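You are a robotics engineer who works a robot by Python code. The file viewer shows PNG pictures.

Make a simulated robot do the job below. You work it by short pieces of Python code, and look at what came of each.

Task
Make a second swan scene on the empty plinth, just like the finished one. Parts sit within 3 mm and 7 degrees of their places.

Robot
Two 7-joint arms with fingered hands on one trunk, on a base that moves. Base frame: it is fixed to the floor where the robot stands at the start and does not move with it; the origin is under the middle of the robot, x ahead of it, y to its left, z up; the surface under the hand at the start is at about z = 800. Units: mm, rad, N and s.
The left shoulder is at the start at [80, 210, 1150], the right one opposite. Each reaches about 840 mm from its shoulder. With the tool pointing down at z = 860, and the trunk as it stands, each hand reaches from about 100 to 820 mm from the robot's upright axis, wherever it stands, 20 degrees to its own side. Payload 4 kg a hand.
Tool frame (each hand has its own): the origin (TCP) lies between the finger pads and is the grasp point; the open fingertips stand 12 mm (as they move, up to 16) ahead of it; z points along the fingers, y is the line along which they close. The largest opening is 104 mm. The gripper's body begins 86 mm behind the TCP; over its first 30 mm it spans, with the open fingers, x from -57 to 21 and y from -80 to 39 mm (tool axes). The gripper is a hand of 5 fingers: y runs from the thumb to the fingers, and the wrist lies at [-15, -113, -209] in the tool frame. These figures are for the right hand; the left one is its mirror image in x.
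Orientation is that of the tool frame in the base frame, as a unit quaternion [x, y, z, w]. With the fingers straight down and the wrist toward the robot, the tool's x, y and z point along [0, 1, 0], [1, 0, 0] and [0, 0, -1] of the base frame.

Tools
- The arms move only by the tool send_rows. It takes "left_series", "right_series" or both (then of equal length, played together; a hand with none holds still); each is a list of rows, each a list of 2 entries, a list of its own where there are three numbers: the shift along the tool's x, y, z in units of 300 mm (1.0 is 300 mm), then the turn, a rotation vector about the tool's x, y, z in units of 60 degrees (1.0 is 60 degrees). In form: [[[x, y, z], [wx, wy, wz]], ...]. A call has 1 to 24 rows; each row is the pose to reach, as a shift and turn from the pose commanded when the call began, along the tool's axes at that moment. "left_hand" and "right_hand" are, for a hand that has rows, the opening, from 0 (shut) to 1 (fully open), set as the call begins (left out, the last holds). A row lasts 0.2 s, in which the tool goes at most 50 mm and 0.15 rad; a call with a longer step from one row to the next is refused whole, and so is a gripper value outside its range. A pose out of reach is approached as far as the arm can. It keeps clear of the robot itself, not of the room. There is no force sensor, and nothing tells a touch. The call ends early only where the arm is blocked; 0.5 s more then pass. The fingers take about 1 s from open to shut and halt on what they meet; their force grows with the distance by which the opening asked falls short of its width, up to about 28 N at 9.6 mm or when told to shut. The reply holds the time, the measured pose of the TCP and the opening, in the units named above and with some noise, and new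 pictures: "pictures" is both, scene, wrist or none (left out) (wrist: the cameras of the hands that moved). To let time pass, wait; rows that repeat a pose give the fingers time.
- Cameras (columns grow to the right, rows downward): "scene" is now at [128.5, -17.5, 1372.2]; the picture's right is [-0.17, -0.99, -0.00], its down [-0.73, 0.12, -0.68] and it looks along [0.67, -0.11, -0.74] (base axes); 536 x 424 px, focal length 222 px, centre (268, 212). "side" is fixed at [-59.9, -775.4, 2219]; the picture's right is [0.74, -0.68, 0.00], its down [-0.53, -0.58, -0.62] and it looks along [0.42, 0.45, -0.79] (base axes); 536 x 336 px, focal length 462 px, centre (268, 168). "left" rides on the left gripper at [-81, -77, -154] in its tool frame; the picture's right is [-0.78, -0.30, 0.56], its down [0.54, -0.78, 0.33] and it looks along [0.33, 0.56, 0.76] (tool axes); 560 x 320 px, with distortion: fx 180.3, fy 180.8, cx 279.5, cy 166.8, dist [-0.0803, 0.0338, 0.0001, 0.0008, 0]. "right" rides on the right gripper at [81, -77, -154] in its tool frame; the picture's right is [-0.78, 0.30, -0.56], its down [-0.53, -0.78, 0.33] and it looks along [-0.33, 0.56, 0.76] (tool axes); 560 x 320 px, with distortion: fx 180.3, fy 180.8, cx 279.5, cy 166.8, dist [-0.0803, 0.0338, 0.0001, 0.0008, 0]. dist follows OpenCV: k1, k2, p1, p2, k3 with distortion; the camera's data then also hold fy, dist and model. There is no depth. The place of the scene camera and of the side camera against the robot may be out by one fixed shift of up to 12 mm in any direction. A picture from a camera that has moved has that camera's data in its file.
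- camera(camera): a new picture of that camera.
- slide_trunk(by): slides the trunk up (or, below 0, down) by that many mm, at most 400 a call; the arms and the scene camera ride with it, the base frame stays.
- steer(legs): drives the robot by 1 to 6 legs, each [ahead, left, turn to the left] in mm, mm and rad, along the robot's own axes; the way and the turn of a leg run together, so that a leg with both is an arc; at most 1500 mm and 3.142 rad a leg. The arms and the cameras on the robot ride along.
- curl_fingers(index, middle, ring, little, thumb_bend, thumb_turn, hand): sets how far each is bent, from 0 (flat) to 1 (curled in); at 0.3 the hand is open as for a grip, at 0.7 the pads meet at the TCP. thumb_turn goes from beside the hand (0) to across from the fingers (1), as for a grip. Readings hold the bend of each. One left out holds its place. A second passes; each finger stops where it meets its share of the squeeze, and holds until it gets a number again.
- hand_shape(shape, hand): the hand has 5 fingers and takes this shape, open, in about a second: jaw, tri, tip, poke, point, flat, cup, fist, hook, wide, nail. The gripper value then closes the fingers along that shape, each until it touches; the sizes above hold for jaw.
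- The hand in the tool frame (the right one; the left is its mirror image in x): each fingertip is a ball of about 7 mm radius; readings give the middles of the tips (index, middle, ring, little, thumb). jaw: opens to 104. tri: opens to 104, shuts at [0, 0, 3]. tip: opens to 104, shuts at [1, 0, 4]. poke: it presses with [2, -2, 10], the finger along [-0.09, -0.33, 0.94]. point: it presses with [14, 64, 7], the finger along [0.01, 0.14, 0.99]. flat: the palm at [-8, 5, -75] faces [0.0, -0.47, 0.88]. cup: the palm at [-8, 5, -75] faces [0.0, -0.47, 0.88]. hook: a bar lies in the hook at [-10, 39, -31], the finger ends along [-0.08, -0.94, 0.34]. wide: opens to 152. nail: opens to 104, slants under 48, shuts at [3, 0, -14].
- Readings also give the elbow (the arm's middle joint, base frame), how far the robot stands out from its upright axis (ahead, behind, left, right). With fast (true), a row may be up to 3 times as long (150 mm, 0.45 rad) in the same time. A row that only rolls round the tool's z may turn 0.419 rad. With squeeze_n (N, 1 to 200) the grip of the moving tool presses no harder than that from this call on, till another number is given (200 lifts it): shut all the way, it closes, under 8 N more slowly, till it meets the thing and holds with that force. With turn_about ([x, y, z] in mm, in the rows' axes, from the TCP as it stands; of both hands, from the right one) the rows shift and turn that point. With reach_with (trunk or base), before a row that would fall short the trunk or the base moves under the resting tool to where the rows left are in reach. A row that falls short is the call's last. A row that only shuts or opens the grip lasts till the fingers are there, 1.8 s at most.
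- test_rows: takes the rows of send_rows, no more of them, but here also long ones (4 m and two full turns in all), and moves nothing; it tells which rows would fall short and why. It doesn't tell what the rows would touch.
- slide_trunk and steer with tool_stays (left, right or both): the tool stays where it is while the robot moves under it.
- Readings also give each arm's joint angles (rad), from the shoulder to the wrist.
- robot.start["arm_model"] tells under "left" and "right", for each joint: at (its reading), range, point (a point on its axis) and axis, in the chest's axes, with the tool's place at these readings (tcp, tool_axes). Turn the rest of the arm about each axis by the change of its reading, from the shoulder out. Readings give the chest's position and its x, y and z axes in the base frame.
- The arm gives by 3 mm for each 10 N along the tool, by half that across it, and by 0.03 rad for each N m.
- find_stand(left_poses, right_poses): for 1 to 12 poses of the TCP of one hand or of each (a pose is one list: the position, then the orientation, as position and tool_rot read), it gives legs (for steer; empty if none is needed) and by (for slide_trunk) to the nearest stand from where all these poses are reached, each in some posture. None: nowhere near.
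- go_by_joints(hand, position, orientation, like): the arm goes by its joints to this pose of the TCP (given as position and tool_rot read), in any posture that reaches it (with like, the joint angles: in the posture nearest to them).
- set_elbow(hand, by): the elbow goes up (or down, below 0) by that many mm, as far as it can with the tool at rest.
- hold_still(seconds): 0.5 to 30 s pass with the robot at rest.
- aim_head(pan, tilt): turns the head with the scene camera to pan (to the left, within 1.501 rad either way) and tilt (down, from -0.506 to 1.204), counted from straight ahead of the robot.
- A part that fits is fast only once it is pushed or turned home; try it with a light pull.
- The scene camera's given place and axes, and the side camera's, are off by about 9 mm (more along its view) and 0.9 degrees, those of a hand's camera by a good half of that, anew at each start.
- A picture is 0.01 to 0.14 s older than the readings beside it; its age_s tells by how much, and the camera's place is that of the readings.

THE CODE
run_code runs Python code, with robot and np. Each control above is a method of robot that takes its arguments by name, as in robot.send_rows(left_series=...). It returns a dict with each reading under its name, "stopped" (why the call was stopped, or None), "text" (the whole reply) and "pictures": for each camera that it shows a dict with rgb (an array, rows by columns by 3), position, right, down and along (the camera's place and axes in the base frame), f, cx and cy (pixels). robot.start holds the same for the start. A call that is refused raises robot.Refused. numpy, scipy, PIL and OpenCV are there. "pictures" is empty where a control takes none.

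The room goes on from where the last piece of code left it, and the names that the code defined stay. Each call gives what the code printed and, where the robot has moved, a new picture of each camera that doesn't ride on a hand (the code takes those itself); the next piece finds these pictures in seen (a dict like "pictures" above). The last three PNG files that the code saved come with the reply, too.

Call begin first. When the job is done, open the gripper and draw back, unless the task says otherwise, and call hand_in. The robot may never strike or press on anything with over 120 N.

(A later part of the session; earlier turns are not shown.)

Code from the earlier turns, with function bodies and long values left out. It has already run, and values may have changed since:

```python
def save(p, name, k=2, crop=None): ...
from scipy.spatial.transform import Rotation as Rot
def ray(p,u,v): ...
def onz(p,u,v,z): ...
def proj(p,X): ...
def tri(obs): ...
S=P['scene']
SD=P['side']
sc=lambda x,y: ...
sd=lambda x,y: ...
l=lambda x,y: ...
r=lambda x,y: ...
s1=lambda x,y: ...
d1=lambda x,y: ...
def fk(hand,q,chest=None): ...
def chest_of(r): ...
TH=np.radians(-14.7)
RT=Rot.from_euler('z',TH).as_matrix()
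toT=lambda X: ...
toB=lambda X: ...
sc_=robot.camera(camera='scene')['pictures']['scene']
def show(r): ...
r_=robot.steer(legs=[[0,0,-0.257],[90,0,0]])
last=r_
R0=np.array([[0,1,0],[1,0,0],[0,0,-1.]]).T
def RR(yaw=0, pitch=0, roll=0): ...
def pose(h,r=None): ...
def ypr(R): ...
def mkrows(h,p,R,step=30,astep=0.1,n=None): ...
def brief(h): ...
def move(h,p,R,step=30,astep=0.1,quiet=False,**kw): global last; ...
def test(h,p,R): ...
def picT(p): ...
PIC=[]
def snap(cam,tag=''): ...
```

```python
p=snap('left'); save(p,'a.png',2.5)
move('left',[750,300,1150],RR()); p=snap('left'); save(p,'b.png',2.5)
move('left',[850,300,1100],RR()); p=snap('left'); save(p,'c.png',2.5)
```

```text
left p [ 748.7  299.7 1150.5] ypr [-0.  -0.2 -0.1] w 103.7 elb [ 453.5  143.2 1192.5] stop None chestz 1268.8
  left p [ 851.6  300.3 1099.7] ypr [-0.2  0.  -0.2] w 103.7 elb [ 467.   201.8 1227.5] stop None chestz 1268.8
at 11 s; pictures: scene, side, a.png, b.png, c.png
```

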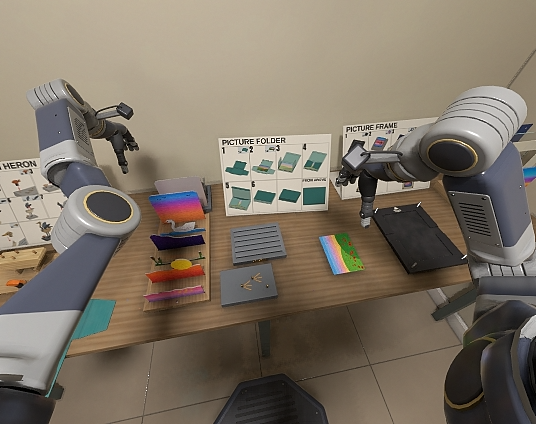

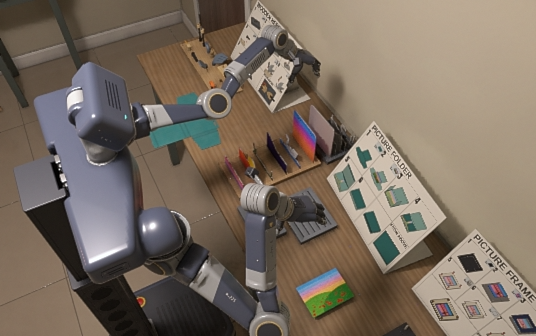

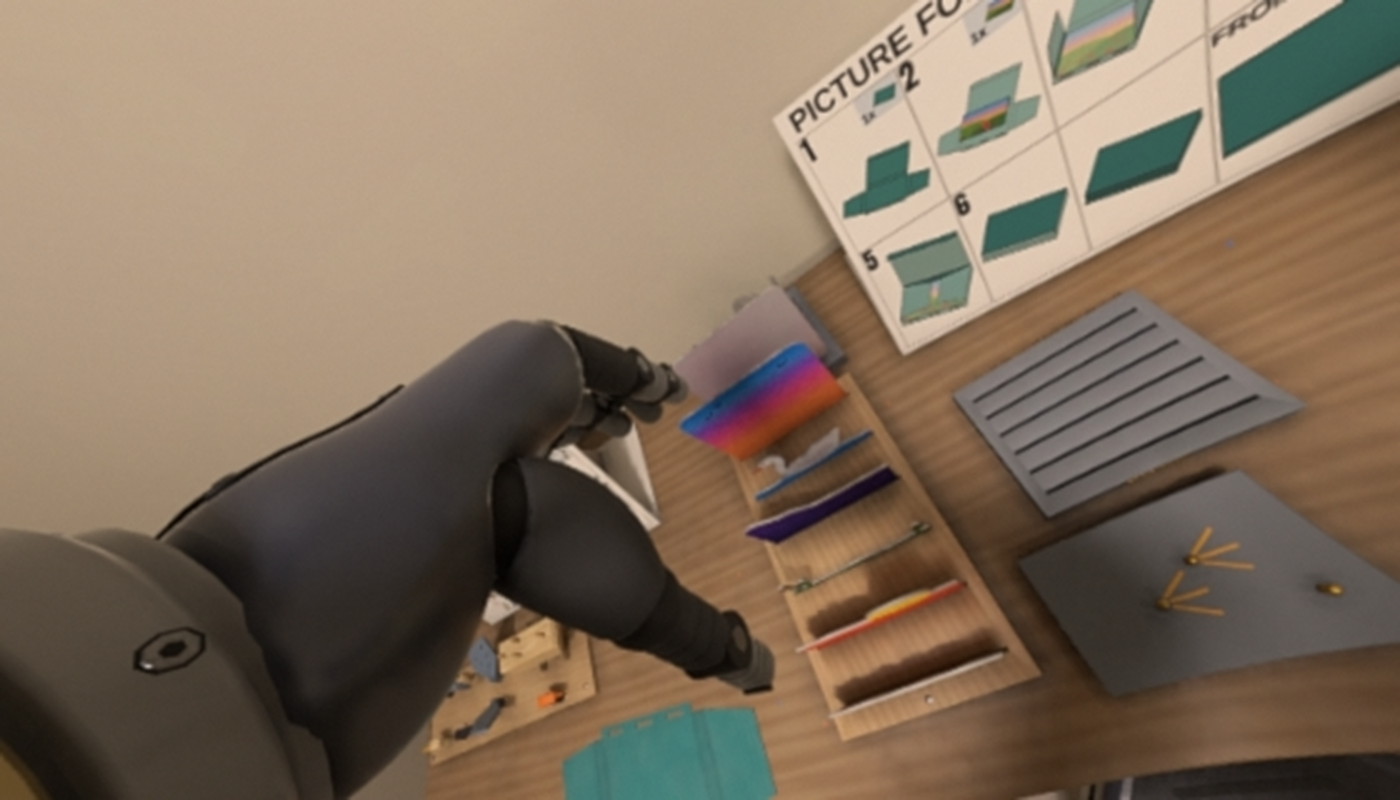

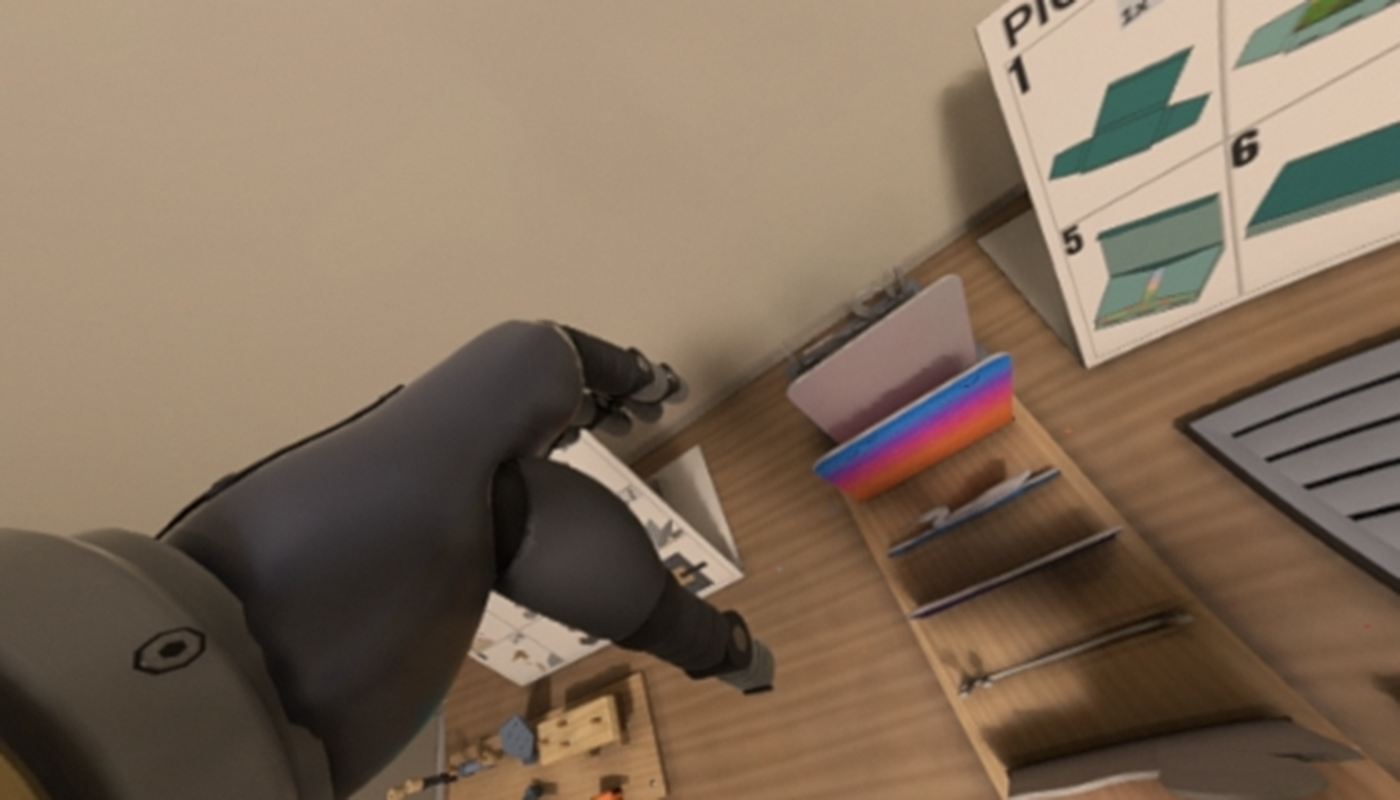

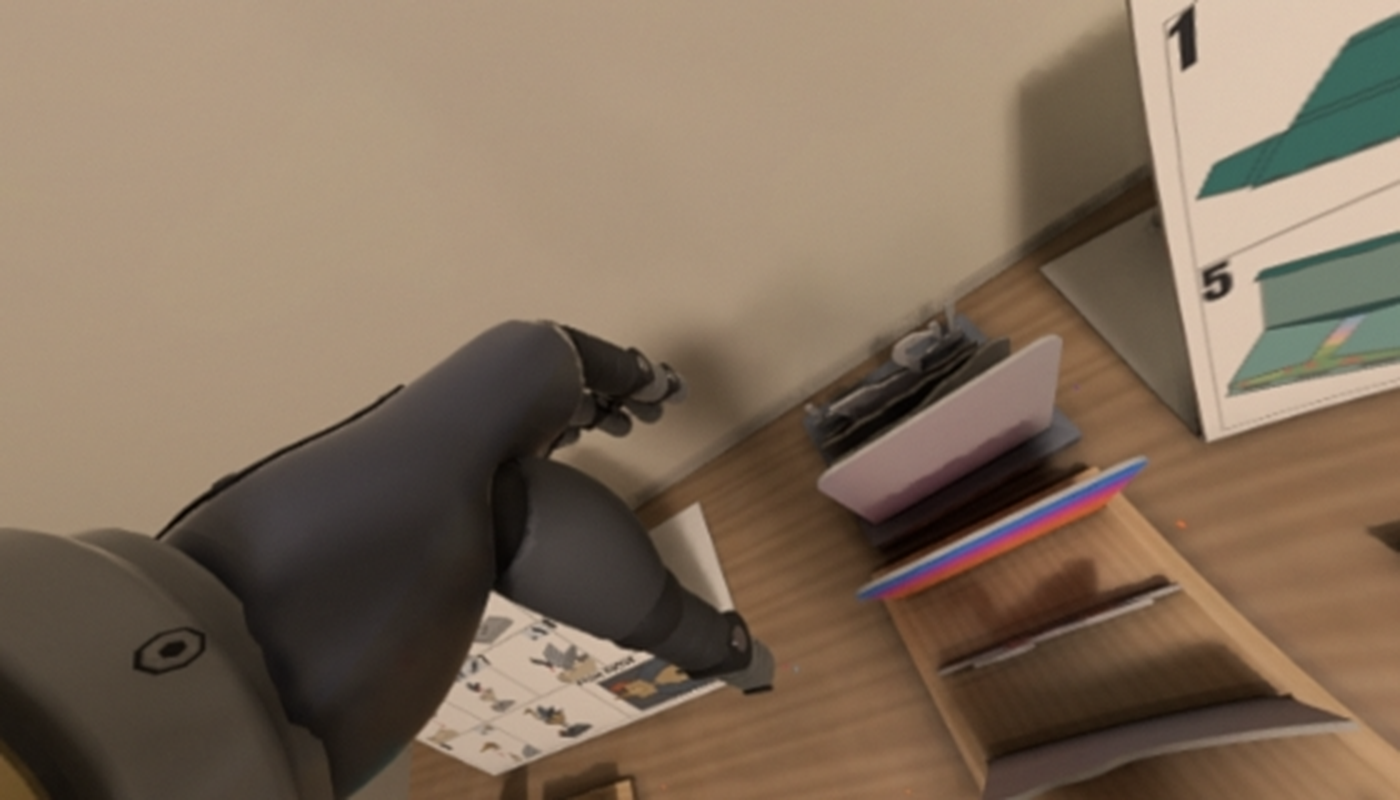

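```python
move('left',[680,200,1180],RR())
last=robot.steer(legs=[[0,230,0]]); show(last); print(last['stands out'])
```

```text
left p [ 679.2  198.9 1179.4] ypr [-0.   0.4  0.1] w 103.7 elb [ 413.5   66.5 1170.7] stop None chestz 1269.7
stopped None t 16.3 base [144.0, 201.0, -0.261] chest z 1269.2
left T [ 678.9  429.3 1180.4] [0.792, 0.61, 0.003, 0.001] w 103.7 elbowT [ 414.7  296.6 1173.2] [-0.482, 1.292, 0.719, 1.513, -0.689, -1.805, -0.496]
right T [ 508.6   -8.8 1163. ] [0.793, 0.61, -0.001, 0.0] w 103.5 elbowT [ 319.5 -208.1 1146.6] [0.929, 1.196, -0.766, 2.154, 1.028, -2.018, 0.7]
[665.0, 270.0, 297.0, 515.0]
at 16 s; pictures: scene, side
```

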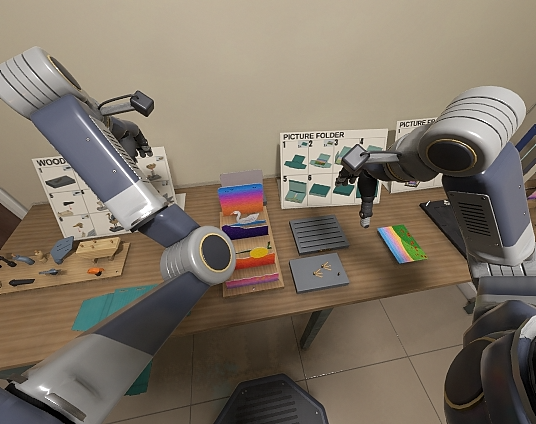

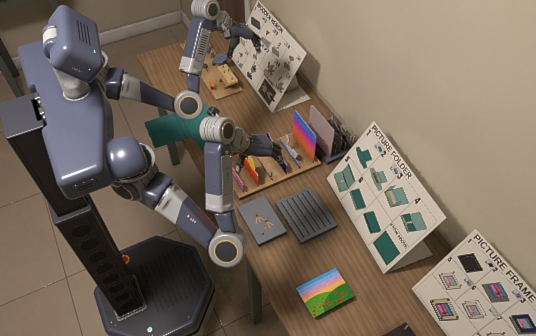

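```python
last=robot.steer(legs=[[150,0,0]]); show(last)
for p,R in [([850,300,1120],RR(45)),([900,300,1080],RR(60)),([925,300,1060],RR(70))]:
    test('left',p,R)
```

```text
stopped None t 18.3 base [290.6, 158.7, -0.258] chest z 1268.7
left T [ 831.2  427.7 1179. ] [0.792, 0.611, 0.003, 0.0] w 103.7 elbowT [ 566.7  294.7 1173.4] [-0.48, 1.292, 0.719, 1.511, -0.689, -1.805, -0.496]
right T [ 659.7  -10.7 1160.6] [0.793, 0.609, 0.0, -0.002] w 103.5 elbowT [ 472.6 -208.2 1144.8] [0.929, 1.196, -0.768, 2.15, 1.026, -2.018, 0.7]
every row is in reach
left fingertips at the last pose, as now bent (base frame): [[949.0, 98.0, 1118.0], [941.0, 114.0, 1117.0], [934.0, 129.0, 1121.0], [924.0, 140.0, 1140.0], [845.0, 45.0, 1119.0]]
every row is in reach
left fingertips at the last pose, as now bent (base frame): [[990.0, 98.0, 1078.0], [978.0, 111.0, 1077.0], [967.0, 124.0, 1081.0], [954.0, 132.0, 1100.0], [903.0, 20.0, 1079.0]]
every row is in reach
left fingertips at the last pose, as now bent (base frame): [[1007.0, 99.0, 1058.0], [993.0, 110.0, 1057.0], [980.0, 120.0, 1061.0], [966.0, 126.0, 1080.0], [935.0, 7.0, 1059.0]]
at 18 s; pictures: scene, side
```

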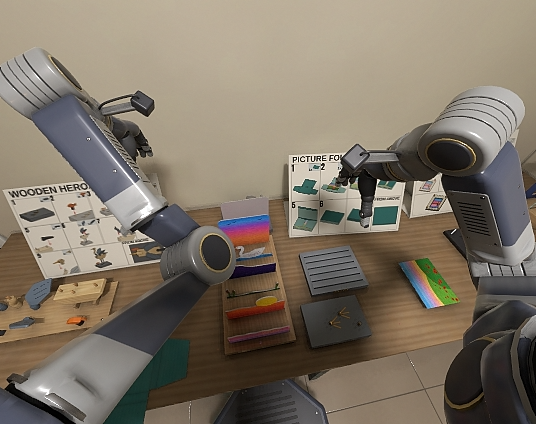

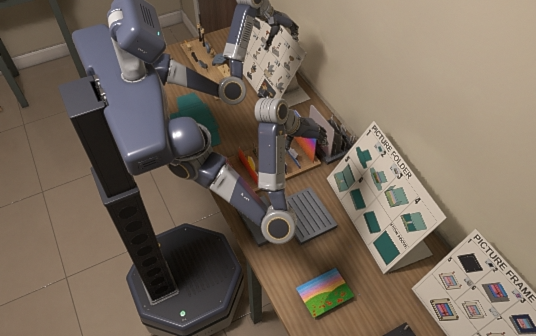

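```python
move('left',[830,310,1150],RR(20))
move('left',[860,300,1110],RR(55)); p=snap('left'); save(p,'a.png',2.5); print(p['position'])
print(fk('left',last['left_joint angles'],chest_of(last))[2]@RT)
```

```text
left p [ 826.5  309.7 1150.3] ypr [19.6 -0.1  0.1] w 103.7 elb [ 509.6  240.9 1146.4] stop None chestz 1269.2
  left p [ 862.1  300.5 1110.5] ypr [55.2  0.2  0.2] w 103.7 elb [ 525.8  249.4 1164.4] stop None chestz 1270.1
[ 883.9  190.3 1264.6]
[[ 320.6  439.  1340.3]
 [ 320.6  439.  1270.3]
 [ 385.7  383.2 1243.3]
 [ 527.   247.7 1164.5]
 [ 604.5  246.6 1224.5]
 [ 780.9  216.3 1322.3]
 [ 805.2  250.9 1266.6]]
at 22 s; pictures: scene, side, a.png
```

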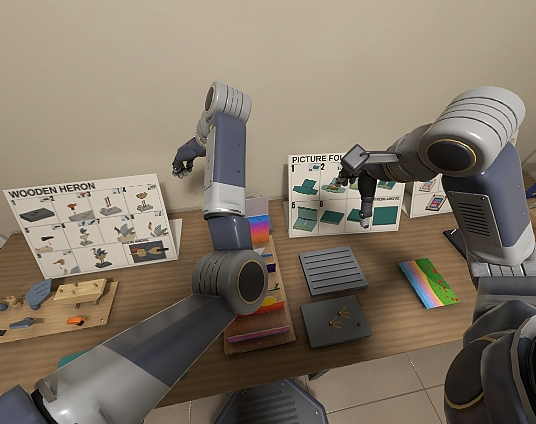

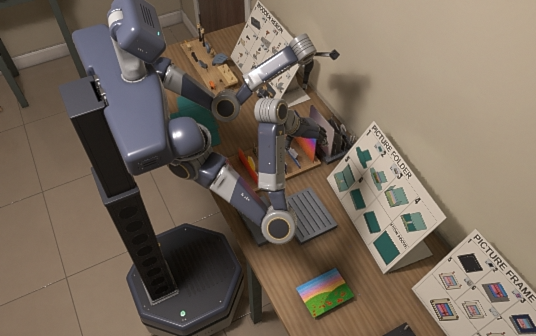

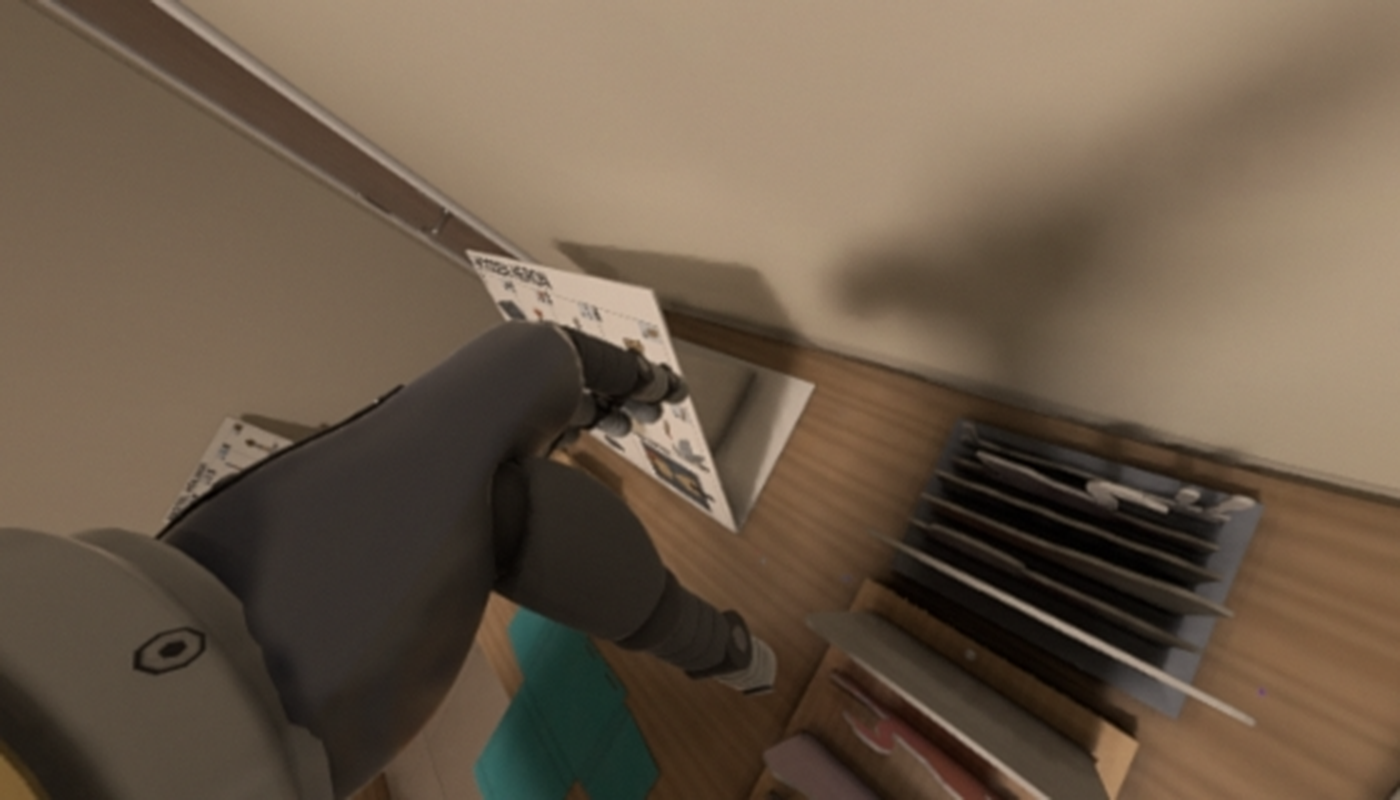

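```python
for u,v in [(850,358),(1300,477)]: print(onz(p,u/2.5,v/2.5,820))
move('left',[905,300,1080],RR(70)); p=snap('left'); save(p,'a.png',2.5); print(p['position'])
print(fk('left',last['left_joint angles'],chest_of(last))[2]@RT)
```

```text
[1040.8  417.3  820. ]
[1044.3   95.8  820. ]
  left p [ 904.7  298.2 1081.3] ypr [70.1 -0.1 -0.5] w 103.7 elb [ 568.6  277.1 1212.1] stop None chestz 1270.1
[ 954.6  199.4 1235.4]
[[ 320.3  439.  1340.3]
 [ 320.3  439.  1270.3]
 [ 396.7  393.1 1258.7]
 [ 567.6  277.1 1215.3]
 [ 657.3  260.4 1251.2]
 [ 847.3  199.3 1293.4]
 [ 862.1  238.5 1237.5]]
at 23 s; pictures: scene, side, a.png
```

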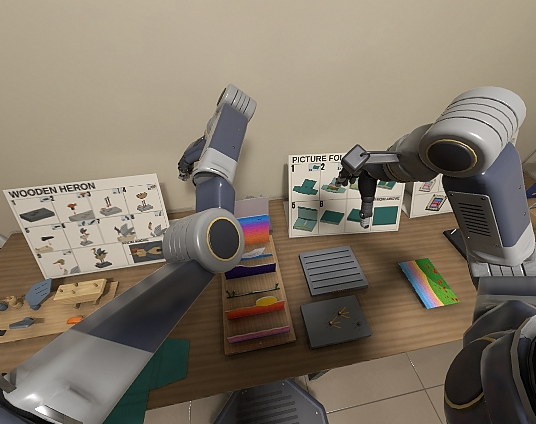

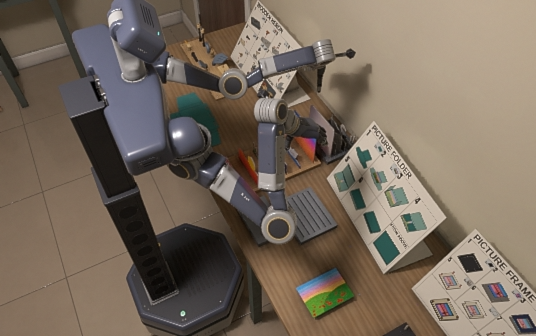

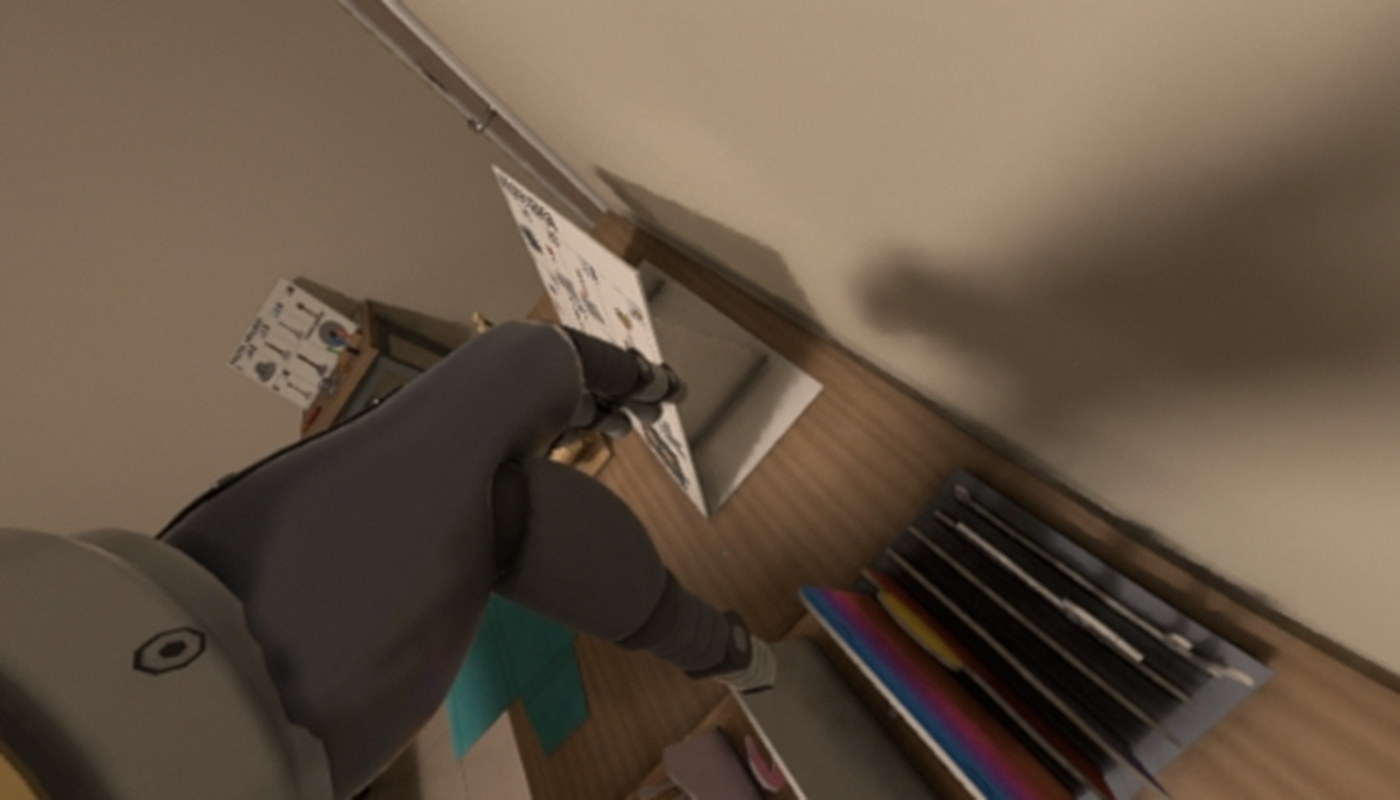

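```python
t=test('left',[940,235,1060],RR(70))
if 'every row is in reach' in t['text']:
    move('left',[940,235,1060],RR(70),step=15); p=snap('left'); print(p['position'])
    ims=[snap('left')['rgb'].astype(float) for i in range(4)]
    m=np.mean(ims,0); g=(255*(m/255)**0.55)
    save(g,'a.png',5,(270,130,520,320))
```

```text
left hand would fall short: row 1, 2 (row 1: joint 4 at its end (1 is at the shoulder); short by 14.0 mm and 0.0 rad; no clear posture reaches the last pose from here; it does with the base 100.0 mm ahead and 0.0 to the left; it does with the tool turned by [-0.297, -0.436, 0.0] rad about the base axes; with reach_with the robot looks for a place from which the rows are in reach)
left fingertips at the last pose, as now bent (base frame): [[1007.0, 34.0, 1056.0], [993.0, 44.0, 1055.0], [980.0, 55.0, 1059.0], [966.0, 61.0, 1078.0], [935.0, -59.0, 1057.0]]
at 23 s; pictures: scene, side
```

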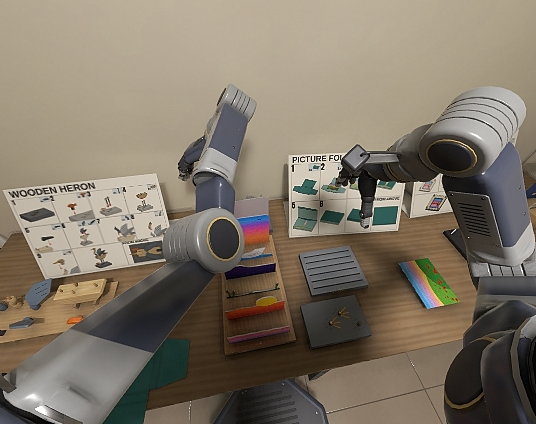

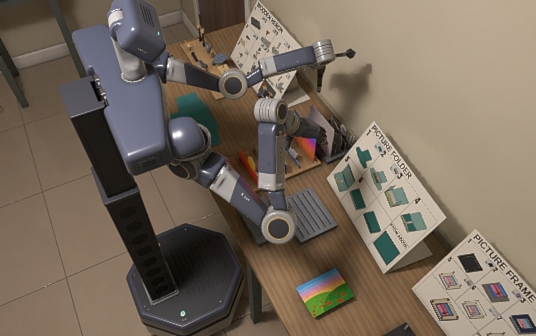

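```python
def avg(cam,n=4):
    ps=[snap(cam) for i in range(n)]
    q=dict(ps[-1]); q['rgb']=np.mean([a['rgb'].astype(float) for a in ps],0)
    for k in ['position','right','down','along']: q[k]=np.mean([a[k] for a in ps],0)
    del PIC[-n:]; q['id']=len(PIC); PIC.append(q)
    return q
gam=lambda p,g=0.55:255*(p['rgb']/255.)**g
p=avg('left'); save(gam(p),'a.png',5,(290,160,540,320))
last=robot.steer(legs=[[35,0,0]]); brief('left')
p=avg('left'); print(p['position']); save(gam(p),'b.png',5,(290,160,540,320))
print(last['left_joint angles'])
```

```text
left p [ 942.4  298.8 1080.5] ypr [70.2 -0.2 -0.4] w 103.7 elb [ 603.1  280.1 1213.5] stop None chestz 1268.7
[ 991.8  199.8 1232.6]
[-0.538, 1.44, 0.6, 0.41, -1.258, -1.707, 1.422]
at 24 s; pictures: scene, side, a.png, b.png
```

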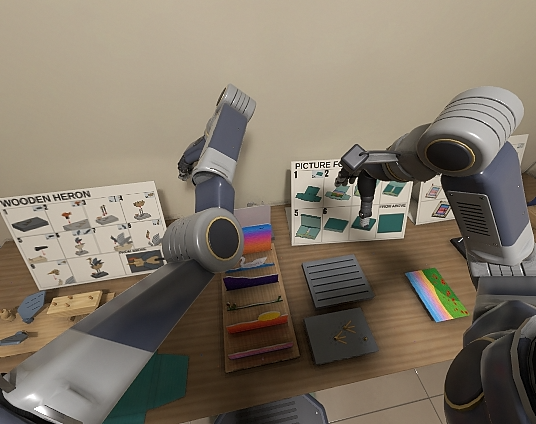

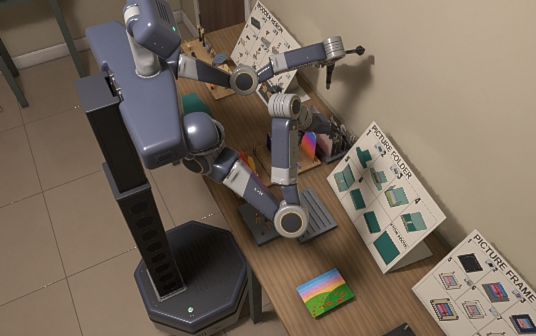

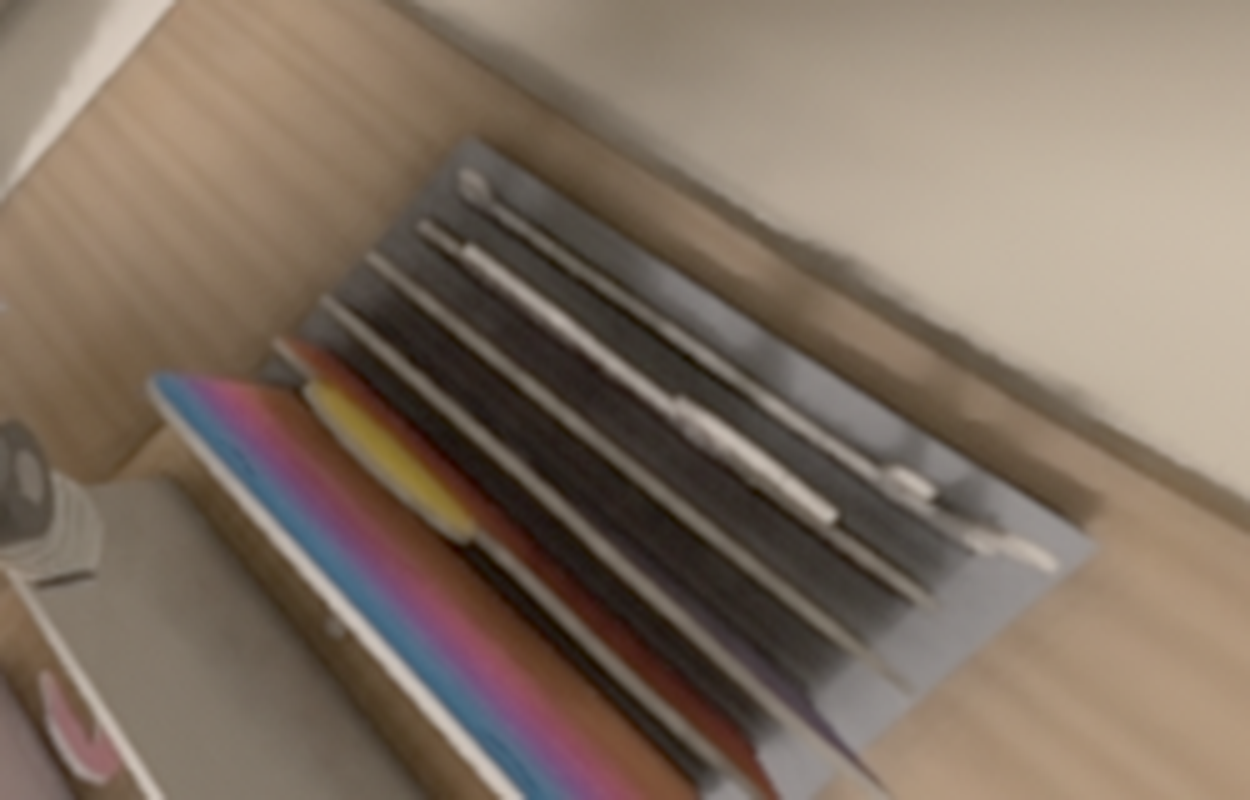

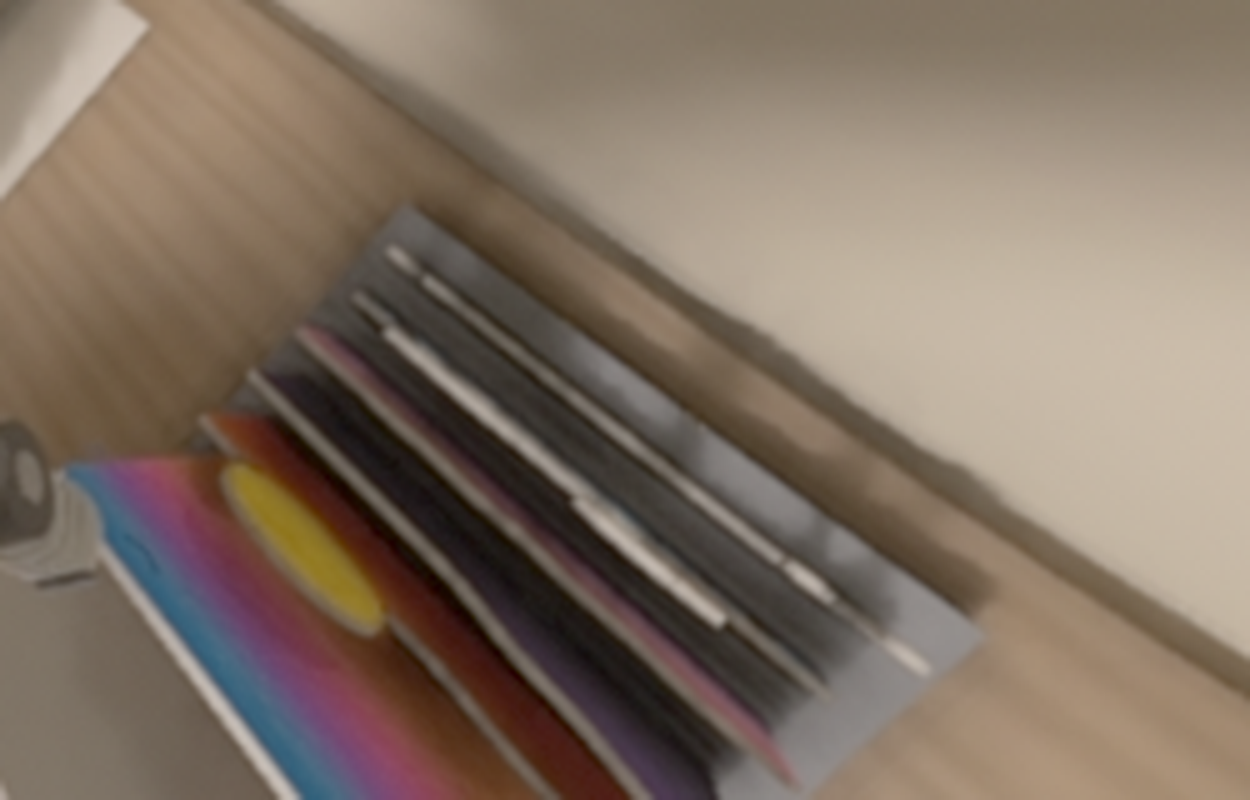

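```python
last=robot.steer(legs=[[-185,0,0]]); show(last)
move('left',[700,330,1150],RR(30))
move('left',[640,430,1170],RR(0))
last=robot.steer(legs=[[0,-230,0]]); show(last)
print(toT(last['robot x, y, heading'][:2]+[0]))
```

```text
stopped None t 26.3 base [148.2, 202.0, -0.261] chest z 1269.3
left T [ 758.   298.6 1081. ] [0.297, 0.955, -0.002, 0.004] w 103.7 elbowT [ 416.7  276.6 1212.1] [-0.538, 1.442, 0.599, 0.407, -1.258, -1.705, 1.424]
right T [ 509.   -10.6 1161. ] [0.793, 0.609, 0.001, 0.0] w 103.5 elbowT [ 324.1 -210.2 1145. ] [0.929, 1.196, -0.77, 2.152, 1.025, -2.016, 0.7]
  left p [ 698.   331.2 1149.7] ypr [29.7  0.1  0.2] w 103.7 elb [ 376.1  250.5 1154. ] stop None chestz 1268.9
  left p [ 640.   429.8 1170.7] ypr [ 0.2  0.2 -0.5] w 103.7 elb [ 405.   284.  1153.9] stop None chestz 1270.3
stopped None t 32.2 base [86.8, -23.2, -0.268] chest z 1270.6
left T [ 639.1  194.3 1169.7] [0.792, 0.611, 0.0, 0.002] w 103.7 elbowT [ 402.8   50.5 1154.7] [-0.539, 1.227, 0.738, 1.696, -0.705, -1.883, -0.553]
right T [ 508.1 -244.7 1162.1] [0.795, 0.607, 0.001, -0.001] w 103.5 elbowT [ 321.2 -440.  1141.6] [0.93, 1.192, -0.77, 2.152, 1.023, -2.014, 0.698]
[89.8 -0.4  0. ]
at 32 s; pictures: scene, side
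```

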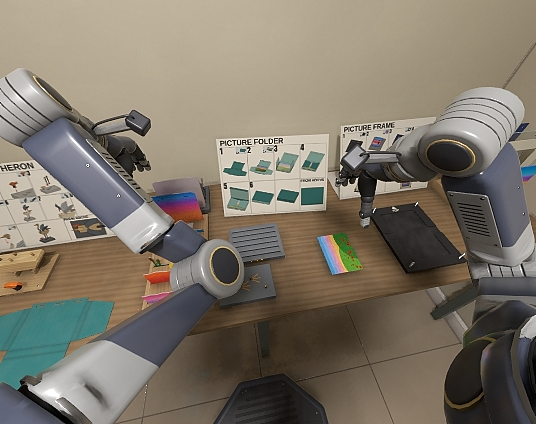

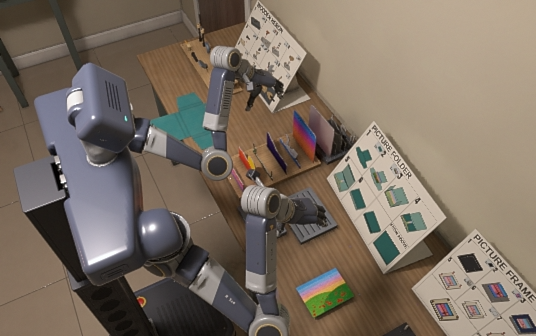

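```python
move('right',[540,-380,1130],RR(0))
def goj(h,p,R,like=None):
    global last
    kw=dict(hand=h,position=toB(p).tolist(),orientation=Rot.from_matrix(RT@R).as_quat().tolist())
    if like is not None: kw['like']=like
    last=robot.go_by_joints(**kw); brief(h); print(last[h+'_joint angles'])
goj('left',[600,150,1120],RR(0),like=[0.6,1.5,-1.2,1.8,1.2,-1.7,0.7])
```

```text
right p [ 538.6 -378.  1130. ] ypr [ 0.2 -0.3 -0.2] w 103.5 elb [ 219.2 -477.1 1140. ] stop None chestz 1268.2
  left p [ 600.6  152.3 1119.1] ypr [-0.   0.2  0.1] w 103.7 elb [ 377.9  419.4 1207.6] stop None chestz 1265.3
[0.74, 1.386, -1.178, 1.885, 0.934, -1.655, 0.955]
at 38 s; pictures: scene, side
```

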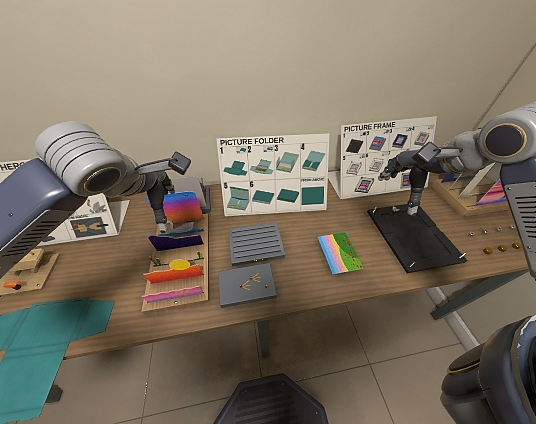

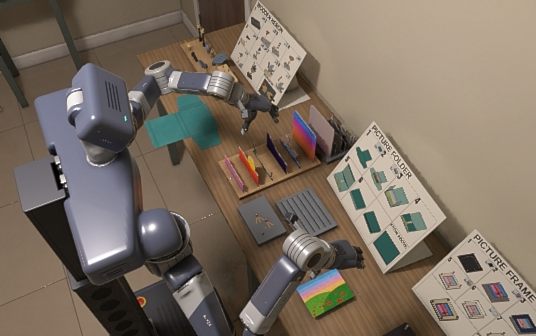

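```python
def settle(t=0.5):
    global last
    last=robot.hold_still(seconds=t); return last
CAL=[]
move('left',[640,-20,1020],RR(0)); settle(); p=avg('left',3); CAL.append(p); save(p,'a.png',2.5)
move('left',[660,-50,900],RR(0)); settle(); p=avg('left',3); CAL.append(p); save(p,'b.png',2.5)
move('left',[740,10,890],RR(0)); settle(); p=avg('left',3); CAL.append(p); save(p,'c.png',2.5)
```

```text
left p [ 638.4  -23.6 1020.4] ypr [ 0.2 -0.3 -0. ] w 103.7 elb [ 448.3  277.4 1180.1] stop None chestz 1270.4
  left p [660.6 -48.5 898.9] ypr [-0.   0.1 -0.1] w 103.7 elb [ 435.7  246.3 1133.6] stop None chestz 1270.4
  left p [739.2   9.2 891.8] ypr [-0.3 -0.3  0.2] w 103.7 elb [ 439.9  259.8 1143.7] stop None chestz 1271.2
at 44 s; pictures: scene, side, a.png, b.png, c.png
```

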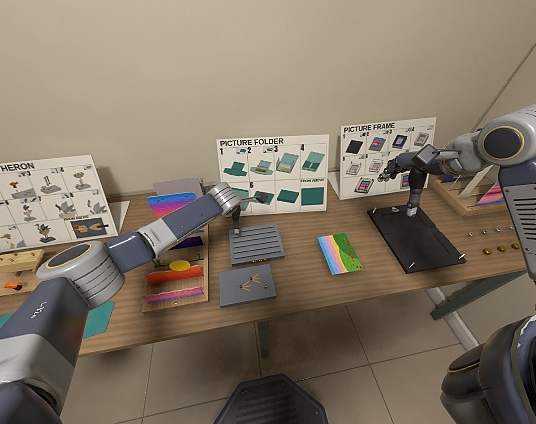

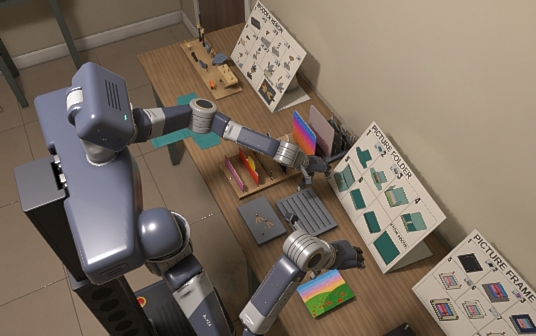

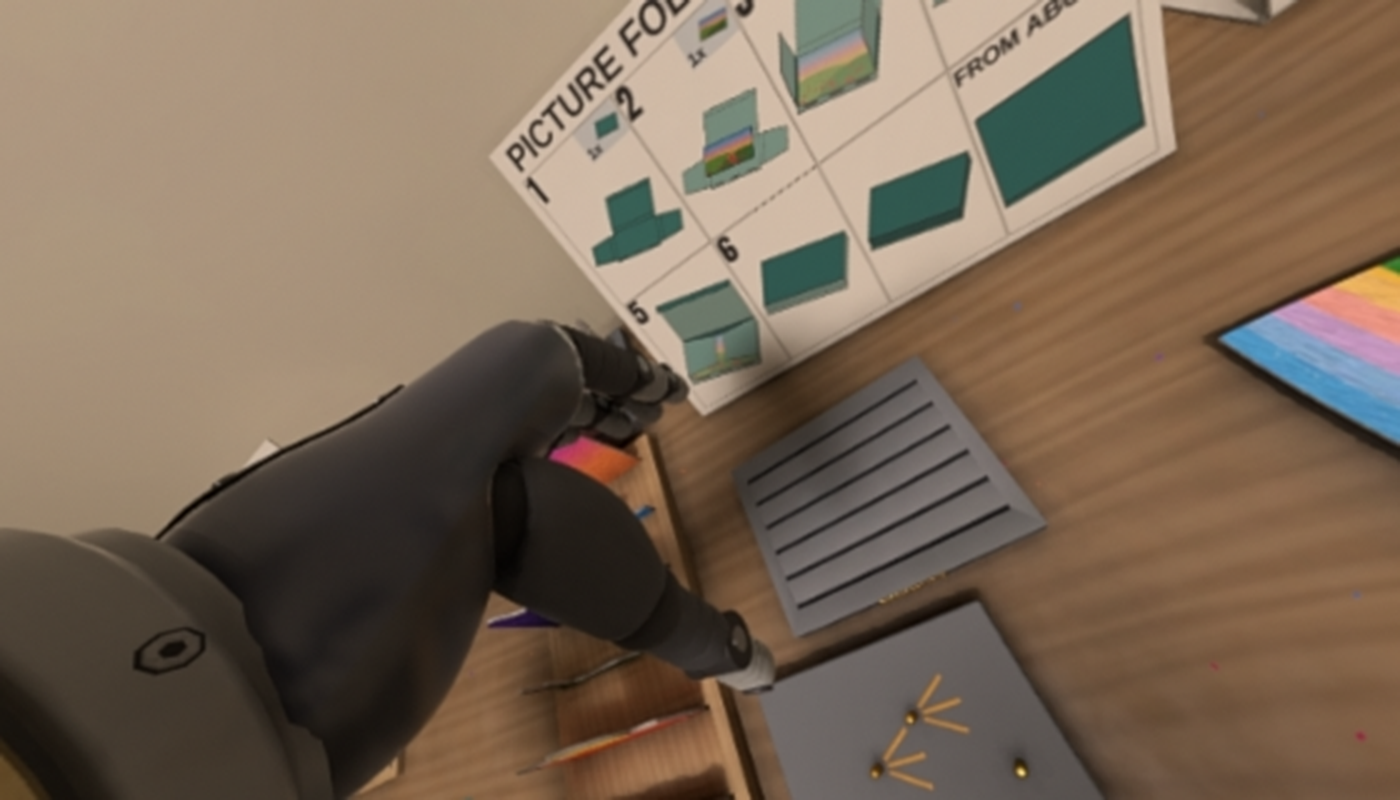

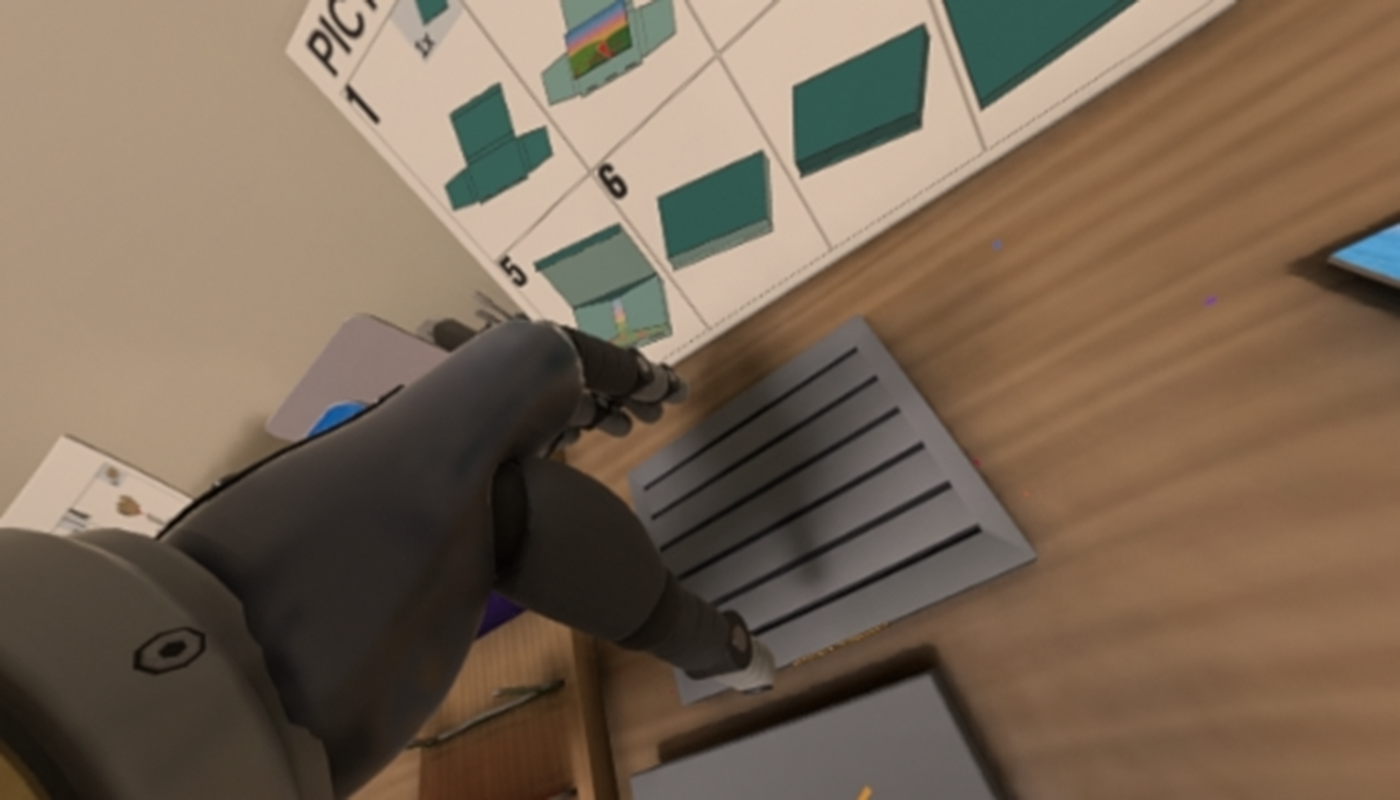

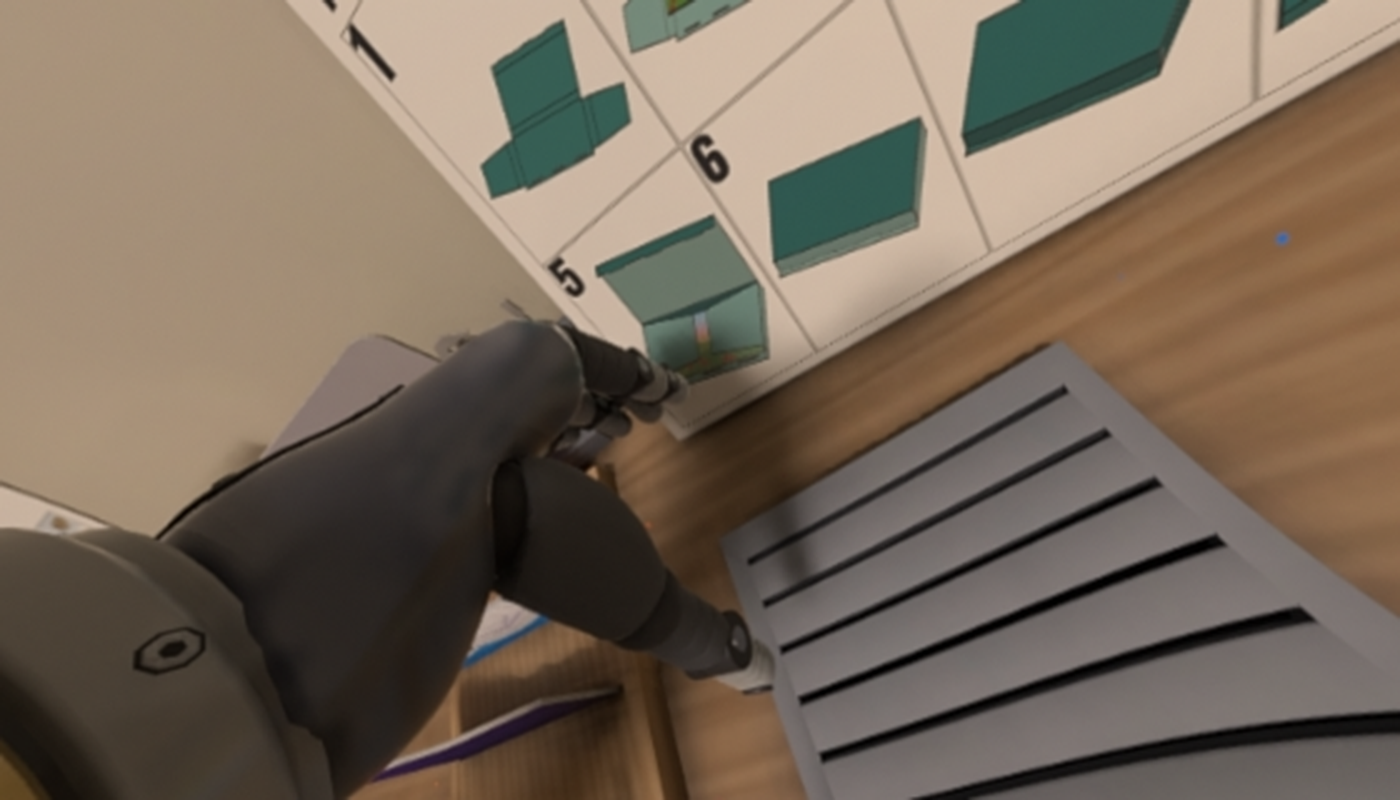

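```python
views=[([700,0,950],RR(0)),([660,-20,960],RR(30)),([690,-60,960],RR(-30)),([660,-100,980],RR(-60)),([660,-20,950],RR(0,20,0)),([640,-60,950],RR(0,0,-20)),([600,-60,920],RR(0,0,0)),([640,-20,980],RR(0,0,15)),([660,-20,1000],RR(50))]
for pp,R in views:
    t=robot.test_rows(left_series=mkrows('left',pp,R,40,0.14))
    if 'every row is in reach' not in t['text']: print('skip',pp,t['text'][:200]); continue
    move('left',pp,R); settle(); p=avg('left',3); CAL.append(p)
def sheet(ps,name,cols=3,k=0.9):
    ims=[np.asarray(q['rgb'] if isinstance(q,dict) else q).astype(np.uint8) for q in ps]
    while len(ims)%cols: ims.append(np.zeros_like(ims[0]))
    save(np.vstack([np.hstack(ims[i:i+cols]) for i in range(0,len(ims),cols)]),name,k)
sheet(CAL[3:],'a.png')
```

```text
left p [701.8   1.6 950.4] ypr [-0.3 -0.2  0.1] w 103.7 elb [ 442.7  282.8 1159.4] stop None chestz 1270.9
  left p [659.4 -22.  959.1] ypr [30.2  0.3 -0. ] w 103.7 elb [ 452.5  216.7 1156.4] stop None chestz 1267.8
  left p [690.9 -61.1 959.5] ypr [-30.   -0.1  -0.2] w 103.7 elb [ 446.7  271.9 1167.6] stop None chestz 1269.0
  left p [660.3 -99.3 980.1] ypr [-60.2  -0.    0. ] w 103.7 elb [ 451.9  257.9 1173.2] stop None chestz 1270.0
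  left p [659.3 -20.1 950.4] ypr [ 0.1 20.3  0.5] w 103.7 elb [ 398.3  285.  1087.7] stop None chestz 1269.0
  left p [641.4 -60.7 951. ] ypr [  0.5  -0.2 -20.3] w 103.7 elb [ 390.7  289.8 1081. ] stop None chestz 1269.7
  left p [599.8 -59.4 918.4] ypr [-0.4 -0.1  0.2] w 103.7 elb [ 413.8  248.8 1096.7] stop None chestz 1269.7
  left p [638.9 -21.4 980.7] ypr [ 0.2 -0.3 14.8] w 103.7 elb [ 443.1  227.4 1150.9] stop None chestz 1270.1
  left p [ 660.6  -18.3 1001.4] ypr [50.2  0.3  0. ] w 103.7 elb [ 446.1  170.4 1149.8] stop None chestz 1270.5
at 64 s; pictures: scene, side, a.png
```

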